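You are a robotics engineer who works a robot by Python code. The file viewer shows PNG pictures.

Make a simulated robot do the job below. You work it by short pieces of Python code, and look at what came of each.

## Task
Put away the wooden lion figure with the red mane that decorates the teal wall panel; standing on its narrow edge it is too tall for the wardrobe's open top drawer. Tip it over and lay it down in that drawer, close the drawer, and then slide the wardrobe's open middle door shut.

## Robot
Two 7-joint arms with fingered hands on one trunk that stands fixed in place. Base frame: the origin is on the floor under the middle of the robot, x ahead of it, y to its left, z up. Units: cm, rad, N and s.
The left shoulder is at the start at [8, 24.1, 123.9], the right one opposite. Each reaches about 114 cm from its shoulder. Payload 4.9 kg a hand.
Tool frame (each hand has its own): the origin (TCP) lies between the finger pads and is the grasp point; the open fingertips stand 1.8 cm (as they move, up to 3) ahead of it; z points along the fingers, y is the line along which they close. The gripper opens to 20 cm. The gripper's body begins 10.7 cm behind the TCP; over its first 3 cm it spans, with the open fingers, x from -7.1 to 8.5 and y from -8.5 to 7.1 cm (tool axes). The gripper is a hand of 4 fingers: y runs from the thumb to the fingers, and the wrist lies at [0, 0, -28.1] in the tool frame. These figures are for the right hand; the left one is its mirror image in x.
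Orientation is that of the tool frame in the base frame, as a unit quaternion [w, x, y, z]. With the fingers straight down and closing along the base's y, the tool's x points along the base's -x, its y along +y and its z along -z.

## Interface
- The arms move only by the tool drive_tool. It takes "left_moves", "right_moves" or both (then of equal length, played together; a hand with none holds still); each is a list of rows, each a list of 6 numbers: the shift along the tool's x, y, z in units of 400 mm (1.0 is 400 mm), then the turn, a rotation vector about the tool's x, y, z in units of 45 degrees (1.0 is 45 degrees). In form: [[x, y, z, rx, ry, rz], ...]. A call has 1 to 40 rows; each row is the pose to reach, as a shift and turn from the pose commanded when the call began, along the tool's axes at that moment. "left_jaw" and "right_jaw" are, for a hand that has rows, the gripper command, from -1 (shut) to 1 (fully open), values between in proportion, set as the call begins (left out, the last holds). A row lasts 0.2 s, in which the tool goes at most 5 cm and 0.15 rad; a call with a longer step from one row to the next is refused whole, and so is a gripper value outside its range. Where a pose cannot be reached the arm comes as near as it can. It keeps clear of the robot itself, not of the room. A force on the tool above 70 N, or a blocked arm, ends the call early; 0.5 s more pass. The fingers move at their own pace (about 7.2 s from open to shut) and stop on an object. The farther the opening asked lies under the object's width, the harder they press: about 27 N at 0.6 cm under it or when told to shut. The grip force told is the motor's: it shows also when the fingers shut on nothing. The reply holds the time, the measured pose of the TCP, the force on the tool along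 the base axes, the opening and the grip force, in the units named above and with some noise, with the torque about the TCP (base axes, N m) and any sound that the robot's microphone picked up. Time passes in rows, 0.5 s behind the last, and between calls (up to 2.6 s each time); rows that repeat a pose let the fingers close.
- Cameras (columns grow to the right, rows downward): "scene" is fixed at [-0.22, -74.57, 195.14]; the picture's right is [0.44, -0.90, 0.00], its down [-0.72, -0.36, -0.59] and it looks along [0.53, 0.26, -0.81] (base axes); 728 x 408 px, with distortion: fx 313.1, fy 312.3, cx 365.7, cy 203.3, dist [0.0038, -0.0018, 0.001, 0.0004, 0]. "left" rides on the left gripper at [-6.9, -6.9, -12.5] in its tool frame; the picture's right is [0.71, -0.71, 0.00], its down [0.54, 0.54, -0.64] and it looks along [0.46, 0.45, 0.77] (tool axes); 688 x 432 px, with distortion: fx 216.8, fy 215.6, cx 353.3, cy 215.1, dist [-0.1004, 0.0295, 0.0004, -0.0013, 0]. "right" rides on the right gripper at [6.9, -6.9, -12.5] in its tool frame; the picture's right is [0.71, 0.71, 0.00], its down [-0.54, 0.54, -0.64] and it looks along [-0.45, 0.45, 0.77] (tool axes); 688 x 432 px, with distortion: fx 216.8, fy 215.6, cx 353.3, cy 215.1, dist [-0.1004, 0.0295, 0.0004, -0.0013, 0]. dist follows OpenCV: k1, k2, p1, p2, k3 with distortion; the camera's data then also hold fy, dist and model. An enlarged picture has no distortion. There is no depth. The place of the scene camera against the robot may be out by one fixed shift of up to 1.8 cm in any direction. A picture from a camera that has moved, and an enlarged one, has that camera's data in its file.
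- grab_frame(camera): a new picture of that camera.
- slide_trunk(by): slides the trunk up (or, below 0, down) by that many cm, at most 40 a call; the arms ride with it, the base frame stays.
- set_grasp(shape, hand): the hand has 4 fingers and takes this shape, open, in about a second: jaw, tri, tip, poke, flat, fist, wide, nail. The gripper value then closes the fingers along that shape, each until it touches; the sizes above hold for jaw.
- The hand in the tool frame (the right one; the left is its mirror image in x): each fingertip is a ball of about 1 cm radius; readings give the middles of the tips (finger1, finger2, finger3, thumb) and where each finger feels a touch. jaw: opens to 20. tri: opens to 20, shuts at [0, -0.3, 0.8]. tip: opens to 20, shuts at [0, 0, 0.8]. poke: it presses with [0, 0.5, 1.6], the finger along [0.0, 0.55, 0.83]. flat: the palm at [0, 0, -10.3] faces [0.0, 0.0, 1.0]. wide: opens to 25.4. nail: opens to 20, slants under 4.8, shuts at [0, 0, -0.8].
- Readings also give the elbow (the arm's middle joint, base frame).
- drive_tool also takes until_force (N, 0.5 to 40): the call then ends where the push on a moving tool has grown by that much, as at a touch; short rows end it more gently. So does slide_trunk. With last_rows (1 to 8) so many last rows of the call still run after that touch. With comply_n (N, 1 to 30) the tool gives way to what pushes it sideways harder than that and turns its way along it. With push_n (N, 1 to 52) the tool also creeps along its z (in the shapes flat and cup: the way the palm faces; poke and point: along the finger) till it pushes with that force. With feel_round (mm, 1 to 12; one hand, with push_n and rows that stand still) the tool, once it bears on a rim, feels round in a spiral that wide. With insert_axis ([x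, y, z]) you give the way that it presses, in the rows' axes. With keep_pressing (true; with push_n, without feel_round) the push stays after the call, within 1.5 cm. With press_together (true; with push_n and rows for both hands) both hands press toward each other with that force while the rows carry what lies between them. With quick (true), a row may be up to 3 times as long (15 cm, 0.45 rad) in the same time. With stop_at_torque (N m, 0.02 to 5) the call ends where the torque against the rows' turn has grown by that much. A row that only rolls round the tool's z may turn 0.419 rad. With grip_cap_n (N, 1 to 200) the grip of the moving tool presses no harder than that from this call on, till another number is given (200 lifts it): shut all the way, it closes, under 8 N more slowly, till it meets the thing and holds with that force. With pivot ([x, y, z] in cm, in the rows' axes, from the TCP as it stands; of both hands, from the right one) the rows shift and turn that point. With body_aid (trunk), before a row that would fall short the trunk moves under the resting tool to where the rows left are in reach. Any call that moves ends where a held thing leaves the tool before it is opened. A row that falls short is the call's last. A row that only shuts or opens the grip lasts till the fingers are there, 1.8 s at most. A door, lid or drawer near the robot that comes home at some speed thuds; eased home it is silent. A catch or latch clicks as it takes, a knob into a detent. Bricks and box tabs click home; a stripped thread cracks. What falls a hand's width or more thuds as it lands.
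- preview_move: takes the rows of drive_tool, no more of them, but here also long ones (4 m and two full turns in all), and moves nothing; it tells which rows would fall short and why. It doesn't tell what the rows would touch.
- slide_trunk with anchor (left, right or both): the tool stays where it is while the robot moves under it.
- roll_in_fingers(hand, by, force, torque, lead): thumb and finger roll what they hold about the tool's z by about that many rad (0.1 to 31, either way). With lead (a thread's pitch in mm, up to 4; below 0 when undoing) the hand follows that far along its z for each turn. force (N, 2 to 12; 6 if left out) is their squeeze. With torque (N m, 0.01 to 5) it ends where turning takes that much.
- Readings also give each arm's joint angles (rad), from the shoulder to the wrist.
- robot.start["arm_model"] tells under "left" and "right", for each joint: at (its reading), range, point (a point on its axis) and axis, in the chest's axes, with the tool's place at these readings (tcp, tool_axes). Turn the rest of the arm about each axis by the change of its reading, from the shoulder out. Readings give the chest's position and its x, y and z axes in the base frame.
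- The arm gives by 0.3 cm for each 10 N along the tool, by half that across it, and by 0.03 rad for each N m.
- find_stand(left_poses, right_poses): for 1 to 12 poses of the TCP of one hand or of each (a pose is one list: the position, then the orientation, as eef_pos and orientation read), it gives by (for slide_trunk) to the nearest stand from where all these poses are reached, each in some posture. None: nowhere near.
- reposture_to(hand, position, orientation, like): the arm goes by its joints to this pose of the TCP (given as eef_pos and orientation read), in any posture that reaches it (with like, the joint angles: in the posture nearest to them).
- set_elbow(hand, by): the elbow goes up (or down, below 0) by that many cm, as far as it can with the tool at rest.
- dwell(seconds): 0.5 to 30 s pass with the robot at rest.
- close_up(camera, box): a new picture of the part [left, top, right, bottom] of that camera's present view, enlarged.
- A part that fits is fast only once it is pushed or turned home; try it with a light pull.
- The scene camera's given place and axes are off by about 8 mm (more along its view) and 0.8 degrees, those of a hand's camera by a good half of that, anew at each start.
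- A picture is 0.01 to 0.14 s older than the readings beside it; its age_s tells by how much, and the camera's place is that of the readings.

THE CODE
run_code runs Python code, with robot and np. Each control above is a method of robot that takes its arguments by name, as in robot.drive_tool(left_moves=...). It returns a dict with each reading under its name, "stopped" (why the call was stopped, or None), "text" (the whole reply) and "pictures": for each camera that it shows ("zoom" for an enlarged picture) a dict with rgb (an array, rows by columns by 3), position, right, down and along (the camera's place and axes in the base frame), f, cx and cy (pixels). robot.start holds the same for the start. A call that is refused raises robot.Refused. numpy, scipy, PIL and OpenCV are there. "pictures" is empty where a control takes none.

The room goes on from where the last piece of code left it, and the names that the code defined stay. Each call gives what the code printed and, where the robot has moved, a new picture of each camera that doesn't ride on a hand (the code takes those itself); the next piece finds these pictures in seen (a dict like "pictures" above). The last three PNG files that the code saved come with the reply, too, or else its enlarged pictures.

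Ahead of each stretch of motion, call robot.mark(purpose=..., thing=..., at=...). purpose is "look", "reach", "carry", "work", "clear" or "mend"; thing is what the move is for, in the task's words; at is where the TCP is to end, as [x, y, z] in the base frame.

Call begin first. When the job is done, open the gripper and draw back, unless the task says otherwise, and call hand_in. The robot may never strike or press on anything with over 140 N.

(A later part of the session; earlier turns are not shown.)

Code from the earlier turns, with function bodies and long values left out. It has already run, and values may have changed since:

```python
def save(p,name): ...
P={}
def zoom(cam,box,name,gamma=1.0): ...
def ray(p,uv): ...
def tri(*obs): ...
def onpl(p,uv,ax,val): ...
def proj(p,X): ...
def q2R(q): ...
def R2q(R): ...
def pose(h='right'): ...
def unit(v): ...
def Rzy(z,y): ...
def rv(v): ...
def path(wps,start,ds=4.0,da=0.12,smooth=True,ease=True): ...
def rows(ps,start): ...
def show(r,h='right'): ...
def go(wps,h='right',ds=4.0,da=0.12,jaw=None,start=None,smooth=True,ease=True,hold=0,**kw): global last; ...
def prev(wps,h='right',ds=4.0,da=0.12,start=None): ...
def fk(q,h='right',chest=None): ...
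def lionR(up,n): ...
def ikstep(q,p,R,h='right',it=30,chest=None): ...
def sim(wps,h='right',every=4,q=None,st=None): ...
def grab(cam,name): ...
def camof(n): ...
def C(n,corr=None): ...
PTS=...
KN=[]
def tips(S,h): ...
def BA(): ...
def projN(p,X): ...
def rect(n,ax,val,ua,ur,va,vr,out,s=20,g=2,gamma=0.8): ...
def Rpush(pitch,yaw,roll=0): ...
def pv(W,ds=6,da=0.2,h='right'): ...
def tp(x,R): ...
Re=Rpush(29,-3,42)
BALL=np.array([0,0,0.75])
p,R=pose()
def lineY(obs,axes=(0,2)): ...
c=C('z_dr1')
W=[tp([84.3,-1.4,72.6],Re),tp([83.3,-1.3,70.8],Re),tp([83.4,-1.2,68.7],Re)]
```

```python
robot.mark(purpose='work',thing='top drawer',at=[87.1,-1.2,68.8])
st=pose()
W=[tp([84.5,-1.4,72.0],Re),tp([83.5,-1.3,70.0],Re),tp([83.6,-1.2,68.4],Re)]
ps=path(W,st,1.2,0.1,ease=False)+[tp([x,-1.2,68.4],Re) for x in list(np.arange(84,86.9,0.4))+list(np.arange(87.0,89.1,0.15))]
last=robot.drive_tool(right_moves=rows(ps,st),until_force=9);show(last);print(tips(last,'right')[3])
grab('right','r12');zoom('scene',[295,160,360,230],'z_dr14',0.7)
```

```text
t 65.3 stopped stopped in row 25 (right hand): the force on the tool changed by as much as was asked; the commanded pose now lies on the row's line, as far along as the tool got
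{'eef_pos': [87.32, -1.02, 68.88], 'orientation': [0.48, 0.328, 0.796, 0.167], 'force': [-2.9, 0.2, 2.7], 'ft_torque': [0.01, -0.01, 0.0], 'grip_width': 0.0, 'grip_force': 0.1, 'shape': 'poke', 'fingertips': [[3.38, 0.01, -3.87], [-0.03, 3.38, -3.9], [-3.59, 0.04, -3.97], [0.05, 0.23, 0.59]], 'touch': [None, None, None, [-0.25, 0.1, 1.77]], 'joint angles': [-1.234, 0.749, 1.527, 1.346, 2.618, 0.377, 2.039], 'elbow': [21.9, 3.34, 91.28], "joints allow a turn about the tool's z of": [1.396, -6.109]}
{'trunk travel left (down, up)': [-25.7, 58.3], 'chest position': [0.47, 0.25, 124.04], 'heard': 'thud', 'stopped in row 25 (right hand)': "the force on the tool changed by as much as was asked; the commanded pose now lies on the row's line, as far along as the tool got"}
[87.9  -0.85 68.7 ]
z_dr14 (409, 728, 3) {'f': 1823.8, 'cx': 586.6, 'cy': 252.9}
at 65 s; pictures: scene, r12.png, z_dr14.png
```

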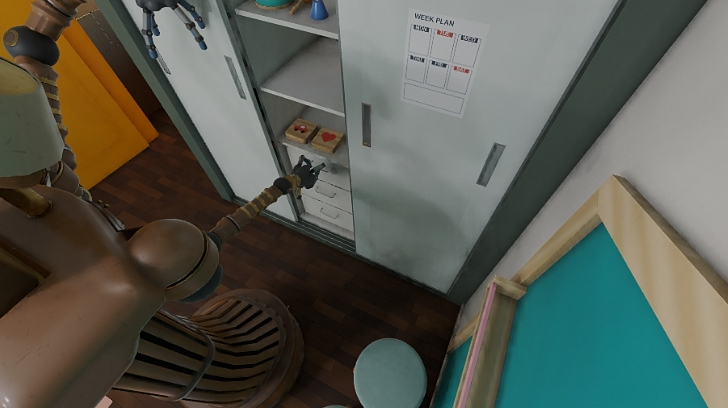

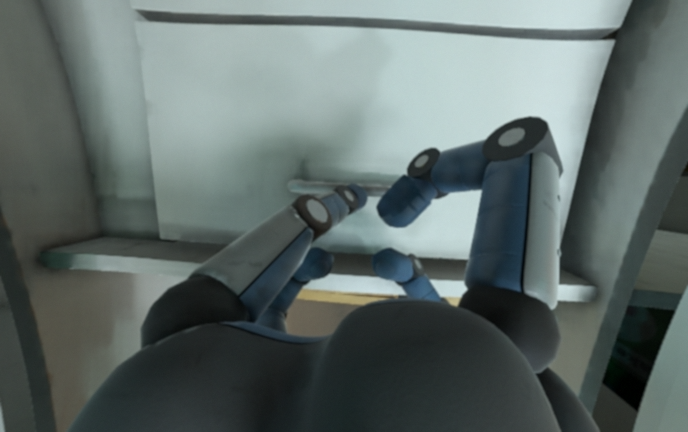

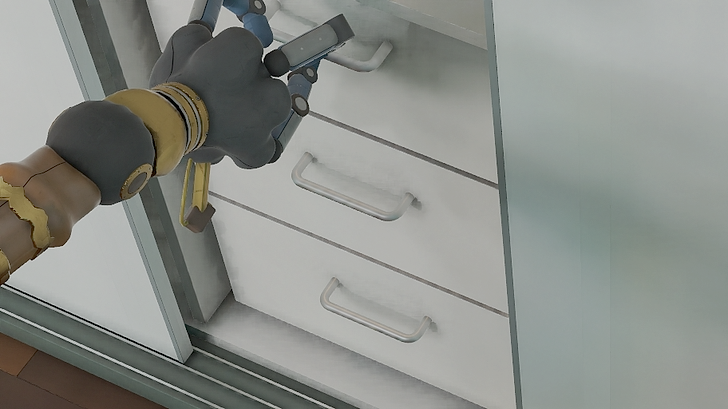

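```python
c=C('z_dr14')
for uv in [(387,45),(411,198),(428,321)]:print(onpl(c,uv,1,-7))
HP=np.array([[s*r*a+w*b,s*r*b+w*a,z] for r,z in((8.9,-5.45),(5.76,-3)) for a,b,s in((1,0,1),(1,0,-1),(0,1,1)) for w in(-.8,.8)])
for pitch,yaw,roll,z in ((15,-8,0,113),(10,-8,0,113),(10,-10,0,116),(6,-8,0,113),(12,-12,0,113),(10,-8,20,113)):
    Rs=Rpush(pitch,yaw,roll)
    W=[tp([79,-3,72],Re),tp([75,-12,86],Re),tp([76,-33.8,z],Rs),tp([80.7,-33.8,z],Rs),tp([80.7,24,z],Rs)]
    print(pitch,yaw,roll,'ahead',((HP-BALL)@Rs.T)[:,0].max()+1,pv(W,4,0.13))
```

```text
[92.17 -7.   68.99]
[92.46 -7.   45.67]
[92.32 -7.   23.21]
15 -8 0 ahead -0.9993427947268192 (32, 'right hand would fall short: row 10, 11, 12, 13, 14, 15, 16, 17, 18, 19, 20, 21, 22 (row 10: joint 5 at its end (1 is at the shoulder); short by 2.3 cm and 0.035 rad; ano')
10 -8 0 ahead -1.5552707936431136 (32, 'right hand would fall short: row 10, 11, 12, 13, 14, 15, 16, 17, 18, 19, 20, 21, 22, 23 (row 10: joint 5 at its end (1 is at the shoulder); short by 0.5 cm and 0.017 rad;')
10 -10 0 ahead -1.499902103281792 (33, 'right hand would fall short: row 11, 12, 13, 14, 15, 16, 17, 18, 19, 20, 21, 22, 23 (row 11: joint 5 at its end (1 is at the shoulder); short by 1.8 cm and 0.035 rad; ano')
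6 -8 0 ahead -1.8087162663394545 (32, 'right hand would fall short: row 11, 12, 13, 14, 15, 16, 17, 18, 19, 20, 21, 22 (row 11: joint 5 at its end (1 is at the shoulder); short by 2.8 cm and 0.052 rad; another')
12 -12 0 ahead -1.2276317367392635 (32, 'right hand would fall short: row 11, 12, 13, 14, 15, 16, 17, 18, 19, 20, 21 (row 11: joint 5 at its end (1 is at the shoulder); short by 0.9 cm and 0.017 rad; another pos')
10 -8 20 ahead -1.4738420864604604 (32, 'right hand would fall short: row 10, 11, 12, 13, 14, 15, 16, 17, 18, 19, 20, 21, 22, 23 (row 10: joint 5 at its end (1 is at the shoulder); short by 2.2 cm and 0.017 rad;')
at 65 s; pictures: scene
```

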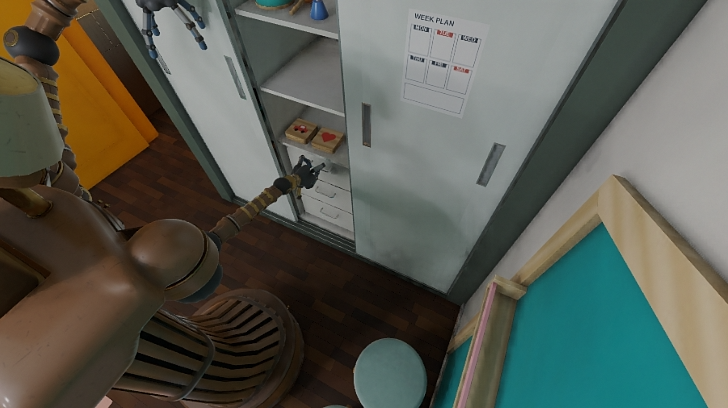

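```python
for pitch,yaw,z in ((12,-12,113),(12,-15,118),(15,-15,113),(8,-15,118)):
  for mp,my,mpos in ((29,-15,[75,-12,86]),(29,-25,[75,-16,92]),(40,-15,[75,-16,92]),(20,-20,[75,-14,100])):
    Rs=Rpush(pitch,yaw,0)
    W=[tp([80,-3,72],Rpush(29,-7,38)),tp(mpos,Rpush(mp,my,20)),tp([76,-33.8,z],Rs),tp([80.7,-33.8,z],Rs),tp([80.7,24,z],Rs)]
    print(pitch,yaw,z,mp,my,mpos,pv(W,4,0.13))
```

```text
12 -12 113 29 -15 [75, -12, 86] (32, 'right hand would fall short: row 14, 15, 16, 17, 18, 19, 20, 21 (row 14: joint 5 at its end (1 is at the shoulder); short by 1.3 cm and 0.035 rad; another posture of the ')
12 -12 113 29 -25 [75, -16, 92] (32, 'right hand would fall short: row 15, 16, 17, 18, 19, 20, 21 (row 15: joint 5 at its end (1 is at the shoulder); short by 1.8 cm and 0.052 rad; another posture of the arm ')
12 -12 113 40 -15 [75, -16, 92] (32, 'right hand would fall short: row 15, 16, 17, 18, 19, 20, 21 (row 15: joint 5 at its end (1 is at the shoulder); short by 1.5 cm and 0.052 rad; another posture of the arm ')
12 -12 113 20 -20 [75, -14, 100] (33, 'right hand would fall short: row 16, 17, 18, 19, 20, 21, 22 (row 16: joint 5 at its end (1 is at the shoulder); short by 2.5 cm and 0.07 rad; another posture of the arm r')
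12 -15 118 29 -15 [75, -12, 86] (33, 'every row is in reach')
12 -15 118 29 -25 [75, -16, 92] (33, 'every row is in reach')
12 -15 118 40 -15 [75, -16, 92] (33, 'every row is in reach')
12 -15 118 20 -20 [75, -14, 100] (34, 'every row is in reach')
15 -15 113 29 -15 [75, -12, 86] (32, 'every row is in reach')
15 -15 113 29 -25 [75, -16, 92] (32, 'every row is in reach')
15 -15 113 40 -15 [75, -16, 92] (32, 'every row is in reach')
15 -15 113 20 -20 [75, -14, 100] (33, 'every row is in reach')
8 -15 118 29 -15 [75, -12, 86] (33, 'right hand would fall short: row 17, 18, 19, 20 (row 17: joint 5 at its end (1 is at the shoulder); short by 0.9 cm and 0.052 rad; another posture of the arm reaches the ')
8 -15 118 29 -25 [75, -16, 92] (33, 'right hand would fall short: row 17, 18, 19, 20 (row 17: joint 5 at its end (1 is at the shoulder); short by 0.9 cm and 0.052 rad; another posture of the arm reaches the ')
8 -15 118 40 -15 [75, -16, 92] (33, 'right hand would fall short: row 17, 18, 19, 20 (row 17: joint 5 at its end (1 is at the shoulder); short by 0.9 cm and 0.07 rad; another posture of the arm reaches the l')
8 -15 118 20 -20 [75, -14, 100] (34, 'right hand would fall short: row 17, 18, 19, 20, 21 (row 17: joint 5 at its end (1 is at the shoulder); short by 0.9 cm and 0.035 rad; another posture of the arm reaches ')
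at 65 s; pictures: scene
```

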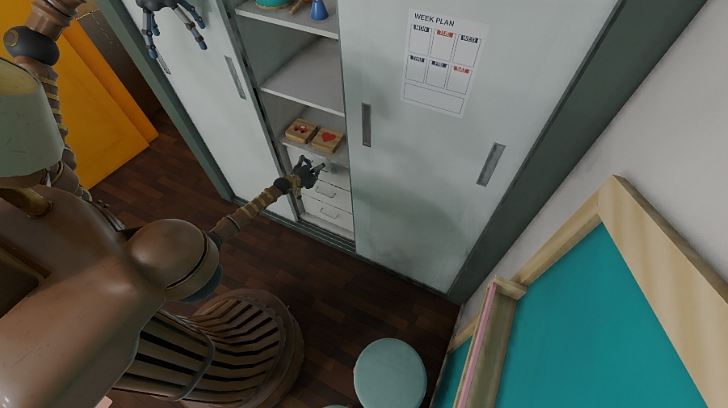

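```python
Rs=Rpush(14,-15,0)
W=[tp([80,-3,72],Rpush(29,-7,38)),tp([75,-16,92],Rpush(26,-16,20)),tp([76.5,-33.8,115],Rs)]
n,t=pv(W+[tp([80.7,-33.8,115],Rs),tp([80.7,25,115],Rs)],4,0.13);print(t);assert 'every' in t
robot.mark(purpose='reach',thing='middle door',at=W[-1][0].tolist())
go(W,ds=4,da=0.13);print(tips(last,'right')[3])
S13=last
grab('right','r13');zoom('right',[250,70,450,270],'zr_rec',0.9);zoom('scene',[325,90,400,175],'z_rec2',0.8)
```

```text
every row is in reach
t 69.7 stopped None
{'eef_pos': [75.85, -34.1, 114.96], 'orientation': [0.611, 0.103, 0.781, -0.078], 'force': [-0.4, -0.2, -0.8], 'ft_torque': [-0.02, -0.03, 0.05], 'grip_width': 0.0, 'grip_force': 0.0, 'shape': 'poke', 'fingertips': [[3.38, 0.01, -3.87], [-0.03, 3.38, -3.9], [-3.59, 0.04, -3.97], [0.06, 0.04, 0.78]], 'joint angles': [-0.944, 0.969, 1.279, 2.346, 2.866, 1.243, 0.782], 'elbow': [33.23, 4.11, 99.67], "joints allow a turn about the tool's z of": [2.269, -4.014]}
{'trunk travel left (down, up)': [-25.7, 58.3], 'chest position': [0.58, 0.06, 123.97]}
[ 76.58 -34.25 114.71]
zr_rec (433, 688, 3) {'f': 443.1, 'cx': 350.4, 'cy': 317.2}
z_rec2 (409, 728, 3) {'f': 1500.9, 'cx': 379.2, 'cy': 544.9}
at 70 s; pictures: scene, r13.png, zr_rec.png, z_rec2.png
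```

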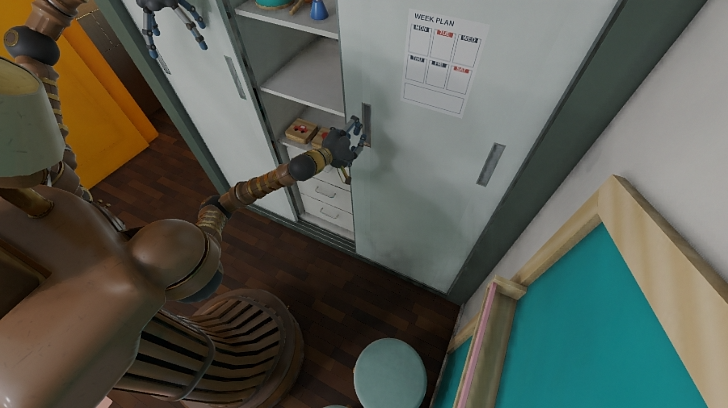

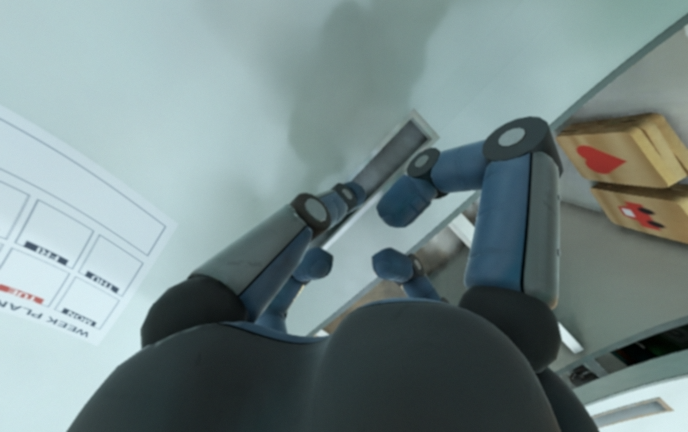

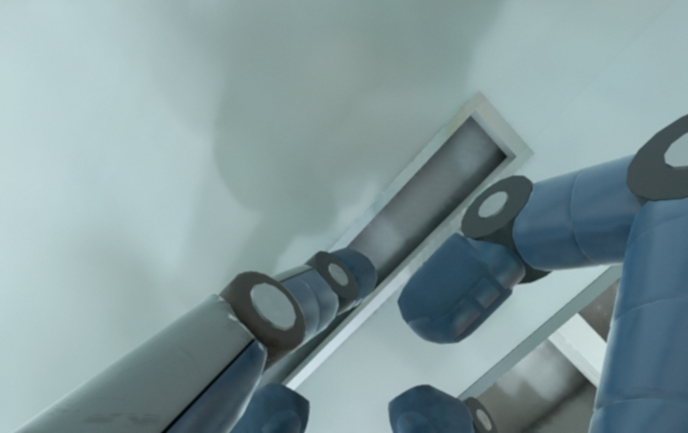

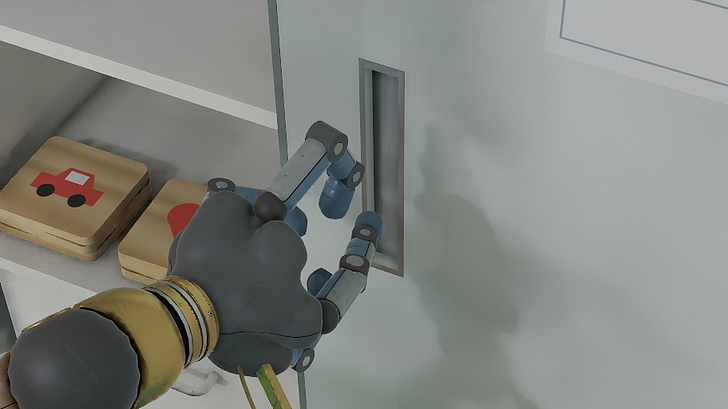

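```python
KN.append((tips(S13,'right')[3],'z_rec2',(370,222)))
print(proj(C('z_rec2'),tips(S13,'right')[3]))
PTS['recR']=[('z_rec',(368,336)),('zr_dr0',(131,201)),('zr_rec',(479,91))]
PTS['recL']=[('z_rec',(320,320)),('zr_dr0',(158,223)),('zr_rec',(534,152))]
PTS['recLback']=[('z_rec',(335,305)),('zr_rec',(508,156))]
PTS['paper']=[('z_rec',(559,45)),('r13',(166,226))]
X=BA()
c=C('zr_rec');xf=(X['recR'][0]+X['recL'][0])/2
for uv in [(479,91),(534,152),(476,105),(521,156),(400,268),(405,276),(400,180),(400,170),(560,324)]:print(uv,onpl(c,uv,0,xf))
c=C('z_rec')
for uv in [(321,82),(362,94),(326,313),(361,325),(228,200)]:print(uv,onpl(c,uv,0,xf))
print('left door edge',lineY([('zl_dr0',(250,148)),('z_up1',(222,225)),('z_dr11',(318,350))],(0,1)))
```

```text
[365.33 222.94]
cost 14.706732139052786 maxres 2.241373493670704
scene [-0.25  0.15  2.69] [-0.77 -0.51  0.23]
left [0.1  0.04 0.04] [-0.09  0.1   0.13]
right [-0.15  0.5  -0.18] [0.47 0.14 0.07]
FL [62.54 21.16 75.6 ]
dom4 [81.63 15.57 62.66]
dom8 [71.52 15.56 62.74]
dom7 [71.43  9.02 62.56]
dom1 [81.42 -5.16 63.3 ]
eyeP [ 34.06 -94.67 122.1 ]
eyeM [ 29.86 -94.67 122.07]
nose [ 31.97 -94.7  118.78]
bodyP [ 35.64 -94.61 115.12]
bodyM [ 28.31 -94.47 115.06]
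whisk [ 32.01 -94.7  112.55]
ledgeend [ 47.34 -90.24 109.68]
recR [ 80.48 -35.4  106.09]
recL [ 80.52 -31.94 106.04]
recLback [ 81.7  -32.35 106.62]
paper [ 80.9  -46.61 132.09]
(479, 91) [ 80.5  -35.4  106.08]
(534, 152) [ 80.5  -31.94 106.04]
(476, 105) [ 80.5  -35.1  106.51]
(521, 156) [ 80.5  -32.22 106.52]
(400, 268) [ 80.5  -32.51 113.48]
(405, 276) [ 80.5  -32.06 113.59]
(400, 180) [ 80.5  -35.28 110.73]
(400, 170) [ 80.5  -35.57 110.44]
(560, 324) [ 80.5  -24.94 110.14]
(321, 82) [ 80.5  -32.35 125.35]
(362, 94) [ 80.5  -35.03 125.39]
(326, 313) [ 80.5  -32.37 106.89]
(361, 325) [ 80.5  -34.97 106.89]
(228, 200) [ 80.5  -25.38 113.94]
left door edge (array([82.35, 24.48]), array([-0.01, -0.63,  0.63]))
at 70 s; pictures: none, as the robot has not moved
```

```python
c=C('z_door0')
for uv in [(475,248),(498,256),(517,151),(545,158),(590,198),(466,405),(700,8)]:print(uv,onpl(c,uv,0,80.5))
robot.mark(purpose='reach',thing='middle door',at=[79.8,-33.5,115])
st=pose()
ps=path([tp([78.7,-33.7,114.8],Rs)],st,0.8,0.1,ease=False)+[tp([x,-33.7,114.8],Rs) for x in np.arange(78.9,81.15,0.2)]
last=robot.drive_tool(right_moves=rows(ps,st),until_force=3);show(last);print(tips(last,'right')[3])
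grab('right','r14');zoom('right',[250,70,450,270],'zr_rec2',0.9);zoom('scene',[325,90,400,175],'z_rec3',0.8)
```

```text
(475, 248) [ 80.5  -76.9  106.43]
(498, 256) [ 80.5  -80.31 106.41]
(517, 151) [ 80.5  -76.82 125.8 ]
(545, 158) [ 80.5  -80.23 126.03]
(590, 198) [ 80.5  -87.25 122.05]
(466, 405) [ 80.5  -86.91  64.77]
(700, 8) [ 80.5  -87.11 149.01]
t 73.5 stopped stopped in row 15 (right hand): the force on the tool changed by as much as was asked; the commanded pose now lies on the row's line, as far along as the tool got
{'eef_pos': [80.11, -33.28, 115.03], 'orientation': [0.611, 0.103, 0.781, -0.078], 'force': [-0.5, -0.5, -0.2], 'ft_torque': [-0.01, -0.01, -0.02], 'grip_width': 0.0, 'grip_force': 0.0, 'shape': 'poke', 'fingertips': [[3.38, 0.01, -3.87], [-0.03, 3.38, -3.9], [-3.59, 0.04, -3.97], [0.06, 0.04, 0.78]], 'joint angles': [-0.911, 0.995, 1.25, 2.232, 2.836, 1.166, 0.805], 'elbow': [34.46, 3.59, 100.78], "joints allow a turn about the tool's z of": [2.618, -4.363]}
{'trunk travel left (down, up)': [-25.7, 58.3], 'chest position': [0.57, 0.11, 123.97], 'stopped in row 15 (right hand)': "the force on the tool changed by as much as was asked; the commanded pose now lies on the row's line, as far along as the tool got"}
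[ 80.84 -33.43 114.78]
zr_rec2 (433, 688, 3) {'f': 443.1, 'cx': 350.4, 'cy': 317.2}
z_rec3 (409, 728, 3) {'f': 1500.9, 'cx': 379.2, 'cy': 544.9}
at 74 s; pictures: scene, r14.png, zr_rec2.png, z_rec3.png
```

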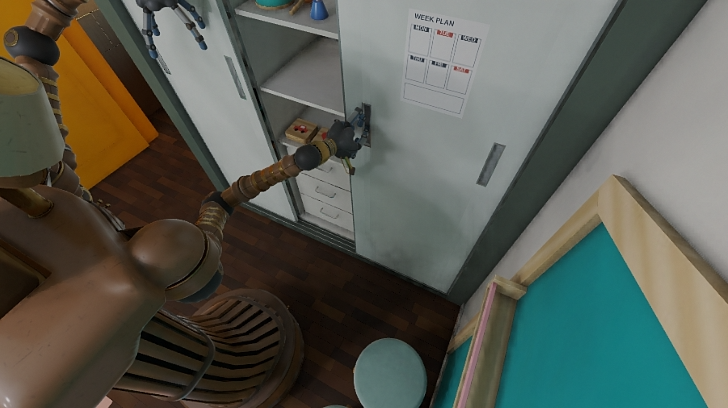

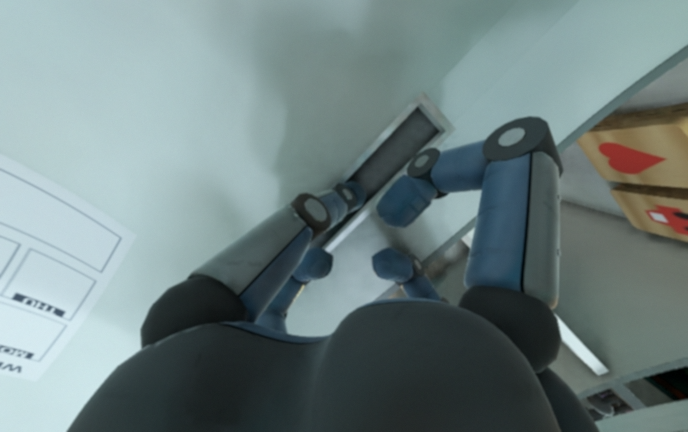

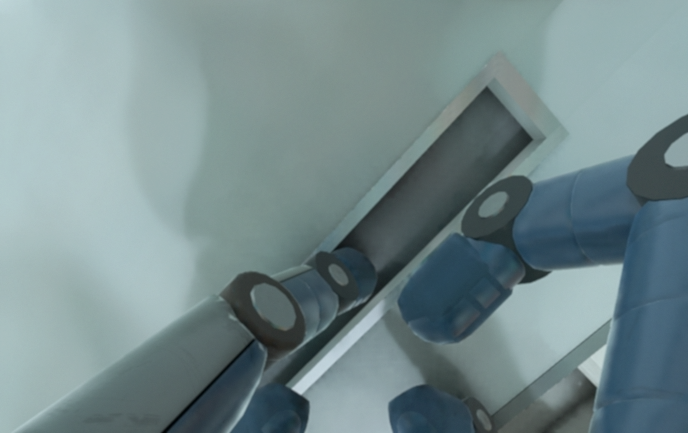

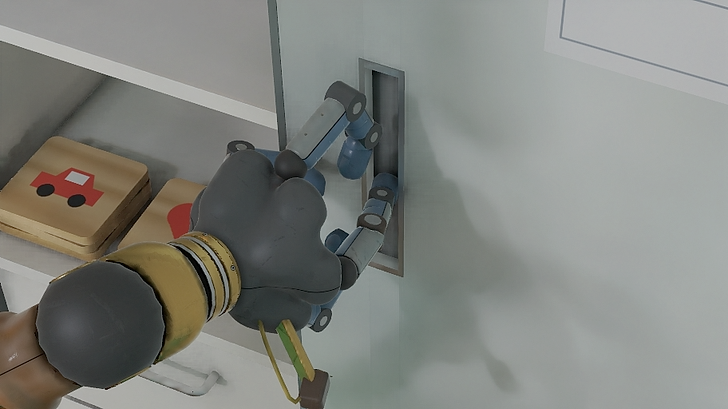

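```python
robot.mark(purpose='work',thing='middle door',at=[80,22,115])
p,R=pose();Y0=p[1]
go([(p+[-0.1,14,0],R)],ds=1.0,until_force=28);print(tips(last,'right')[3])
grab('right','r15');zoom('scene',[270,60,400,175],'z_rec4',0.8)
```

```text
t 79.6 stopped None
{'eef_pos': [80.01, -19.58, 114.97], 'orientation': [0.61, 0.105, 0.781, -0.079], 'force': [-0.9, -4.9, 0.1], 'ft_torque': [-0.04, -0.01, -0.04], 'grip_width': 0.0, 'grip_force': 0.0, 'shape': 'poke', 'fingertips': [[3.38, 0.01, -3.87], [-0.03, 3.38, -3.9], [-3.59, 0.04, -3.97], [0.02, -0.08, 0.88]], 'touch': [None, None, None, [0.04, 0.71, 0.72]], 'joint angles': [-1.203, 1.014, 1.25, 2.196, 2.564, 0.953, 1.005], 'elbow': [25.63, 10.43, 101.53], "joints allow a turn about the tool's z of": [2.793, -4.887]}
{'trunk travel left (down, up)': [-25.7, 58.3], 'chest position': [0.55, 0.1, 123.97]}
[ 80.81 -19.88 114.74]
z_rec4 (409, 728, 3) {'f': 1109.1, 'cx': 472.7, 'cy': 509.3}
at 80 s; pictures: scene, r15.png, z_rec4.png
```

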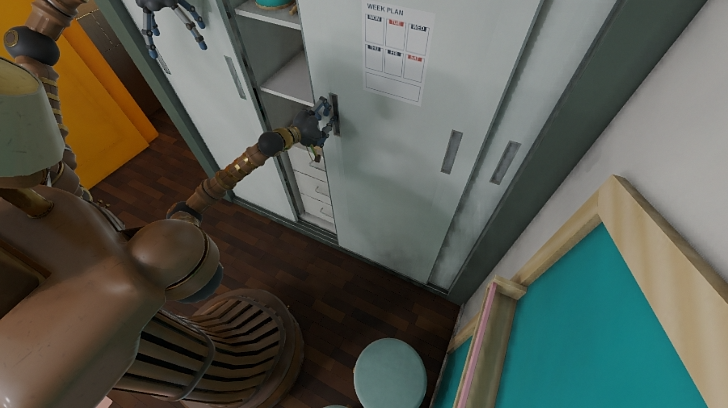

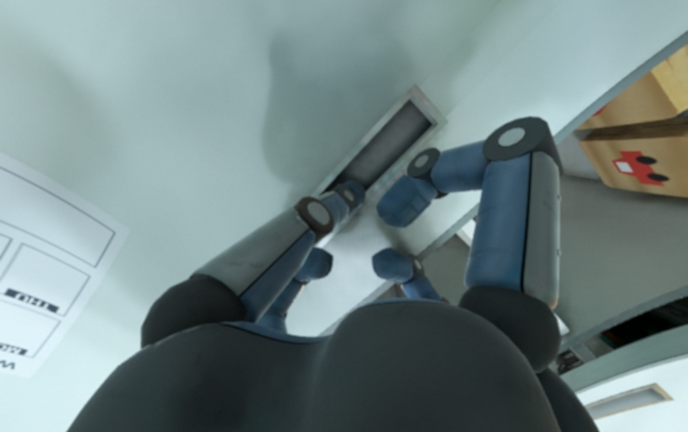

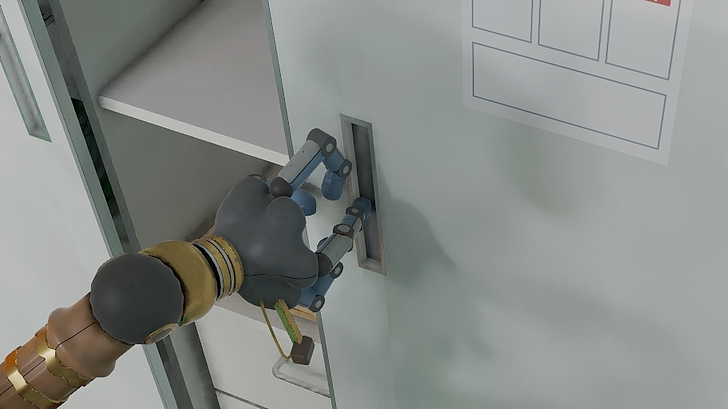

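```python
p,R=pose();pl_,Rl=pose('left')
ps=path([([80.0,18,115.0],R)],(p,R),1.6,0.1);n=len(ps)
pls=[(pl_+np.array([-7,2,0])*min(1,(i+1)/10),Rl) for i in range(n)]
rr,rl=rows(ps,(p,R)),rows(pls,(pl_,Rl))
ex=rows([([80,24,115],R)],(p,R))
print(n,robot.preview_move(right_moves=rr+ex,left_moves=rl+[rl[-1]])['text'])
```

```text
25 every row is in reach
left fingertips at the last pose, as now bent (base frame): [[74.3, 35.8, 137.8], [63.3, 46.8, 137.8], [52.3, 35.8, 137.8], [63.3, 24.8, 137.8]]
right fingertips at the last pose, as now bent (base frame): [[75.5, 25.4, 112.4], [77.1, 28.5, 115.7], [77.1, 25.0, 119.1], [80.7, 23.9, 114.6]]
at 80 s; pictures: scene
```

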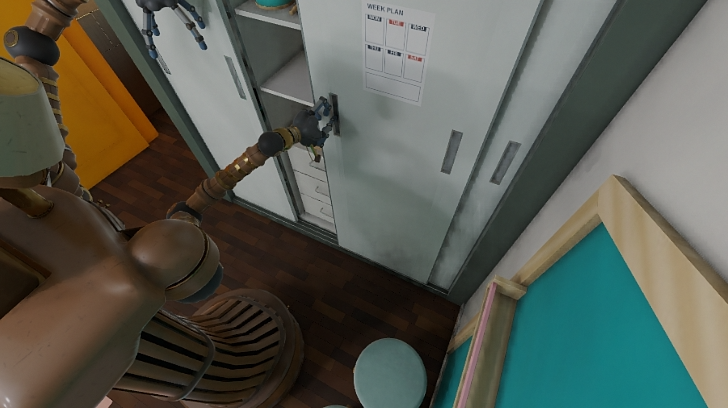

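```python
robot.mark(purpose='work',thing='middle door',at=[80,18,115])
last=robot.drive_tool(right_moves=rr,left_moves=rl);show(last);print(tips(last,'right')[3],last['left_eef_pos'],last['left_force'])
grab('right','r16');zoom('scene',[170,20,420,270],'z_rec5',0.8)
```

```text
t 85.8 stopped None
{'eef_pos': [80.08, 18.11, 114.79], 'orientation': [0.61, 0.105, 0.782, -0.079], 'force': [-0.8, -4.3, 0.5], 'ft_torque': [-0.02, 0.0, -0.03], 'grip_width': 0.0, 'grip_force': 0.1, 'shape': 'poke', 'fingertips': [[3.38, 0.01, -3.87], [-0.03, 3.38, -3.9], [-3.59, 0.04, -3.97], [-0.02, 0.11, 0.73]], 'touch': [None, None, None, [0.12, 0.87, 0.48]], 'joint angles': [-1.51, 1.203, 1.194, 1.571, 1.424, 0.681, 2.1], 'elbow': [14.39, 18.21, 109.32], "joints allow a turn about the tool's z of": [0.873, -1.047]}
{'trunk travel left (down, up)': [-25.7, 58.3], 'chest position': [0.44, 0.42, 123.94], 'heard': 'thud'}
[ 80.8   18.03 114.63] [63.27, 35.86, 138.54] [-1.0, -0.5, 1.4]
z_rec5 (409, 728, 3) {'f': 510.2, 'cx': 479.2, 'cy': 299.8}
at 86 s; pictures: scene, r16.png, z_rec5.png
```

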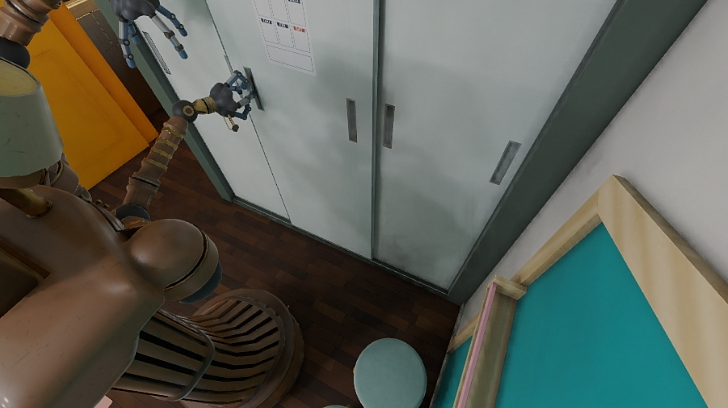

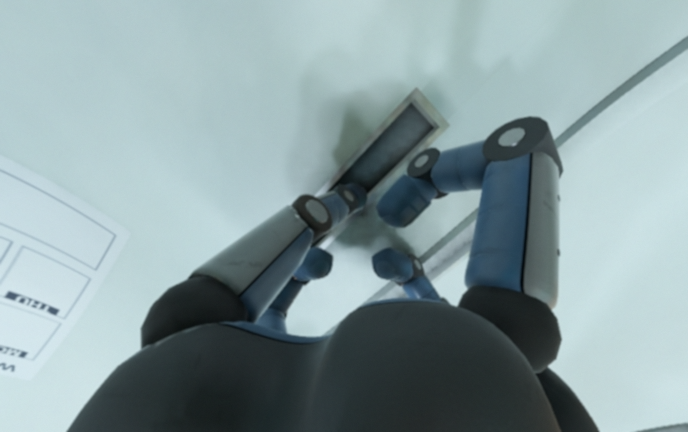

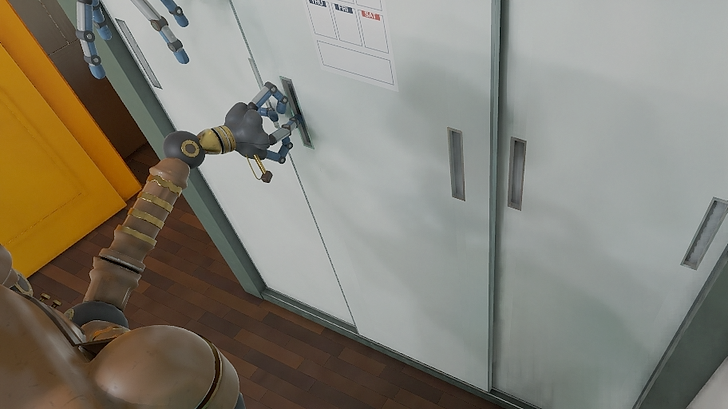

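```python
zoom('scene',[335,85,415,160],'z_rec6',0.8);zoom('scene',[340,220,470,310],'z_rec7',0.7);zoom('scene',[215,170,345,260],'z_rec8',0.7)
c=C('z_rec5')
print('mid trailing',onpl(c,(489,200),0,80.5),'mid leading',onpl(c,(330,262),0,80.5),'mid rec R',onpl(c,(456,165),0,80.5))
for xx in(83,84):print('right door recs',onpl(c,(516,175),0,xx),onpl(c,(706,234),0,xx),'left rec',onpl(C('z_up1'),(196,181),0,xx),onpl(c,(139,53),0,xx))
print(tri((C('z_up1'),(222,233)),(C('zl_dr0'),(183,90))))
a=np.asarray(P['scene0']['rgb']).astype(int);b=np.asarray(seen['scene']['rgb']).astype(int)
```

```text
z_rec6 (409, 728, 3) {'f': 1700.5, 'cx': 313.5, 'cy': 644.6}
z_rec7 (409, 728, 3) {'f': 1420.2, 'cx': 185.7, 'cy': -75.9}
z_rec8 (409, 728, 3) {'f': 1417.6, 'cx': 751.9, 'cy': 151.2}
mid trailing [ 80.5  -35.92 109.09] mid leading [80.5  26.34 53.48] mid rec R [ 80.5  -27.57 116.37]
right door recs [ 83.   -41.29 116.67] [ 83.   -82.65 117.14] left rec [ 83.    28.75 117.03] [ 83.    74.31 117.13]
right door recs [ 84.   -40.9  115.75] [ 84.   -82.76 116.21] left rec [ 84.    30.   116.11] [ 84.    76.11 116.2 ]
(array([ 83.27,  27.15, 106.42]), array([0.17, 0.17]))
at 86 s; pictures: z_rec6.png, z_rec7.png, z_rec8.png
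```

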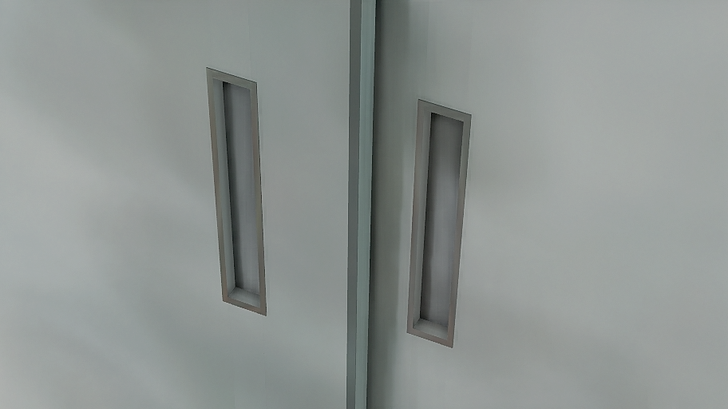

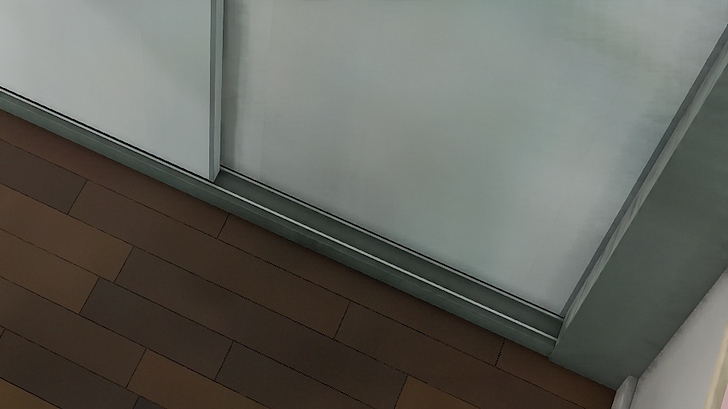

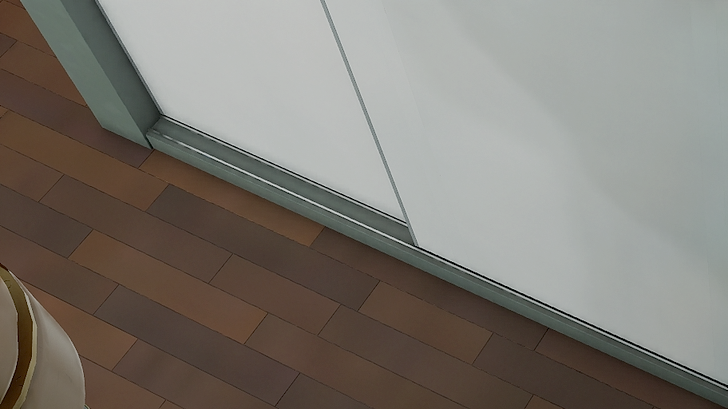

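```python
robot.mark(purpose='work',thing='middle door',at=[80.05,19,114.8])
p,R=pose()
go([(p+[0,2.4,0],R)],ds=0.15,ease=False,until_force=7);print(tips(last,'right')[3])
zoom('scene',[335,85,415,160],'z_rec9',0.8)
```

```text
t 88.1 stopped stopped in row 9 (right hand): the force on the tool changed by as much as was asked; the commanded pose now lies on the row's line, as far along as the tool got
{'eef_pos': [80.08, 18.6, 114.94], 'orientation': [0.608, 0.108, 0.782, -0.082], 'force': [-0.7, -8.5, 0.1], 'ft_torque': [-0.03, -0.02, -0.05], 'grip_width': 0.0, 'grip_force': 0.2, 'shape': 'poke', 'fingertips': [[3.38, 0.01, -3.87], [-0.03, 3.38, -3.9], [-3.59, 0.04, -3.97], [0.02, -0.07, 0.96]], 'touch': [None, None, None, [0.0, 0.54, 0.71]], 'joint angles': [-1.503, 1.201, 1.18, 1.548, 1.398, 0.702, 2.135], 'elbow': [14.52, 17.75, 109.34], "joints allow a turn about the tool's z of": [0.873, -1.047]}
{'trunk travel left (down, up)': [-25.7, 58.3], 'chest position': [0.39, 0.2, 123.94], 'stopped in row 9 (right hand)': "the force on the tool changed by as much as was asked; the commanded pose now lies on the row's line, as far along as the tool got"}
[ 80.95  18.28 114.68]
z_rec9 (409, 728, 3) {'f': 1700.5, 'cx': 313.5, 'cy': 644.6}
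at 88 s; pictures: scene, z_rec9.png
```

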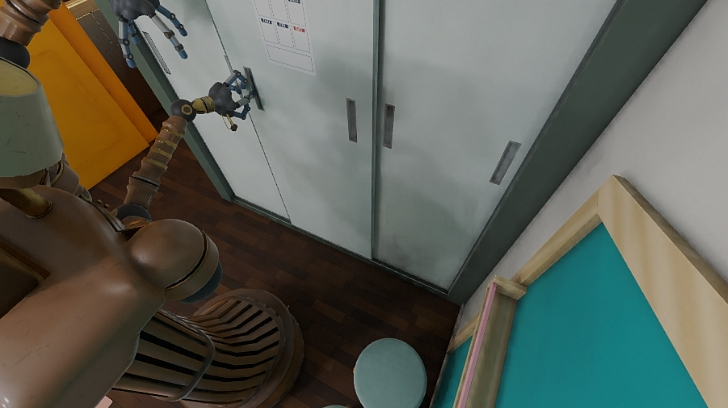

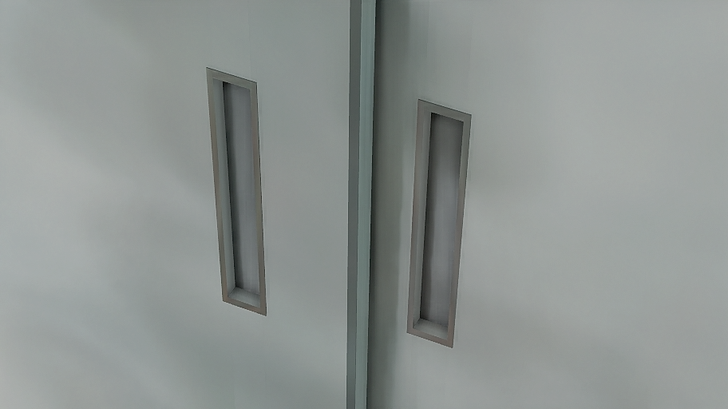

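```python
p,R=pose()
for end in ([67,9,113],[69,8,114],[70,5,114]):
    ps=[(p+[-0.15,-0.7,0],R),(p+[-1.2,-0.9,0],R),(p+[-3,-1.1,0],R)];ps+=path([(end,R)],ps[-1],2.8,0.1)
    rr=rows(ps,(p,R));t=robot.preview_move(right_moves=rr)['text'];print(end,t[:200])
    if 'every row' in t:
        robot.mark(purpose='clear',thing='middle door',at=end)
        last=robot.drive_tool(right_moves=rr);show(last)
        last=robot.set_grasp(shape='jaw',hand='right');show(last)
        break
zoom('scene',[335,85,415,160],'z_rec10',0.8);grab('right','r17');
```

```text
[67, 9, 113] every row is in reach
right fingertips at the last pose, as now bent (base frame): [[62.5, 10.3, 110.5], [64.2, 13.4, 113.8], [64.1, 9.9, 117.2], [67.8, 8.8, 112.6]]
t 90.4 stopped None
{'eef_pos': [66.87, 9.1, 112.62], 'orientation': [0.61, 0.104, 0.782, -0.08], 'force': [0.0, -0.5, -0.2], 'ft_torque': [0.03, 0.0, -0.03], 'grip_width': 0.0, 'grip_force': 0.1, 'shape': 'poke', 'fingertips': [[3.38, 0.01, -3.87], [-0.03, 3.38, -3.9], [-3.59, 0.04, -3.97], [0.07, -0.03, 0.77]], 'joint angles': [-1.829, 1.112, 1.342, 2.059, 1.658, 0.658, 1.805], 'elbow': [1.33, 16.21, 105.2], "joints allow a turn about the tool's z of": [1.047, -4.887]}
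{'trunk travel left (down, up)': [-25.7, 58.3], 'chest position': [0.45, 0.43, 123.91]}
t 91.3 stopped None
{'eef_pos': [66.87, 9.11, 112.65], 'orientation': [0.609, 0.105, 0.782, -0.08], 'force': [0.2, 0.4, 0.0], 'ft_torque': [0.01, -0.04, -0.04], 'grip_width': 19.04, 'grip_force': 0.0, 'shape': 'jaw', 'fingertips': [[10.65, 0.0, 0.93], [-0.02, 10.71, 0.85], [-10.81, -0.01, 0.87], [0.01, -10.44, 1.03]], 'joint angles': [-1.829, 1.112, 1.342, 2.058, 1.653, 0.66, 1.81], 'elbow': [1.38, 16.0, 105.01]}
{'trunk travel left (down, up)': [-25.7, 58.3], 'chest position': [0.46, 0.43, 123.91]}
z_rec10 (409, 728, 3) {'f': 1700.5, 'cx': 313.5, 'cy': 644.6}
at 91 s; pictures: scene, z_rec10.png, r17.png
```

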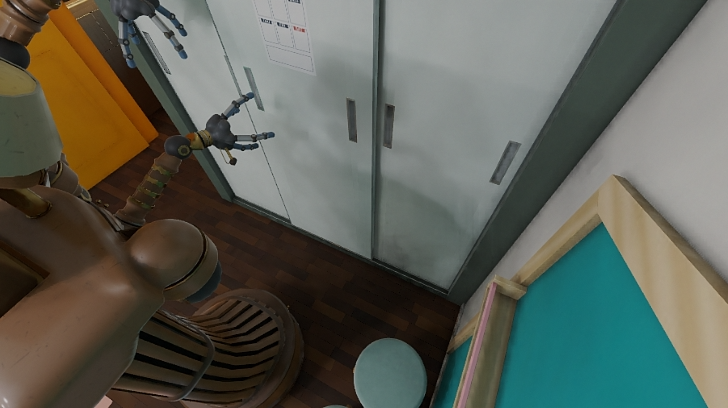

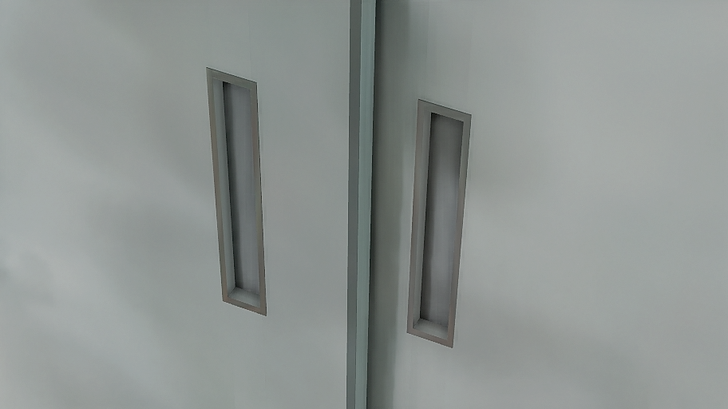

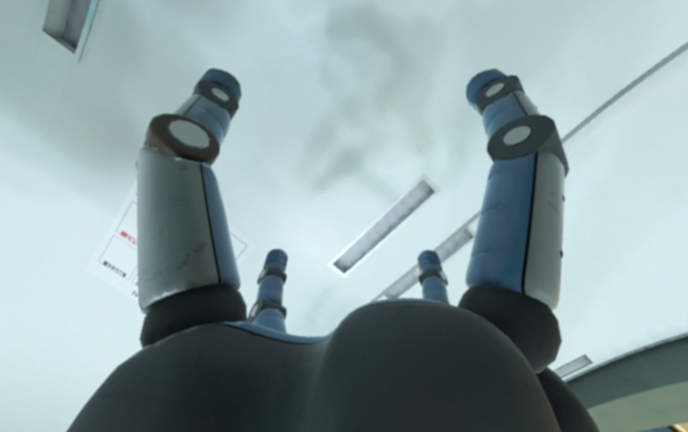

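Request:
hand_in()

```text
Handed in.
```

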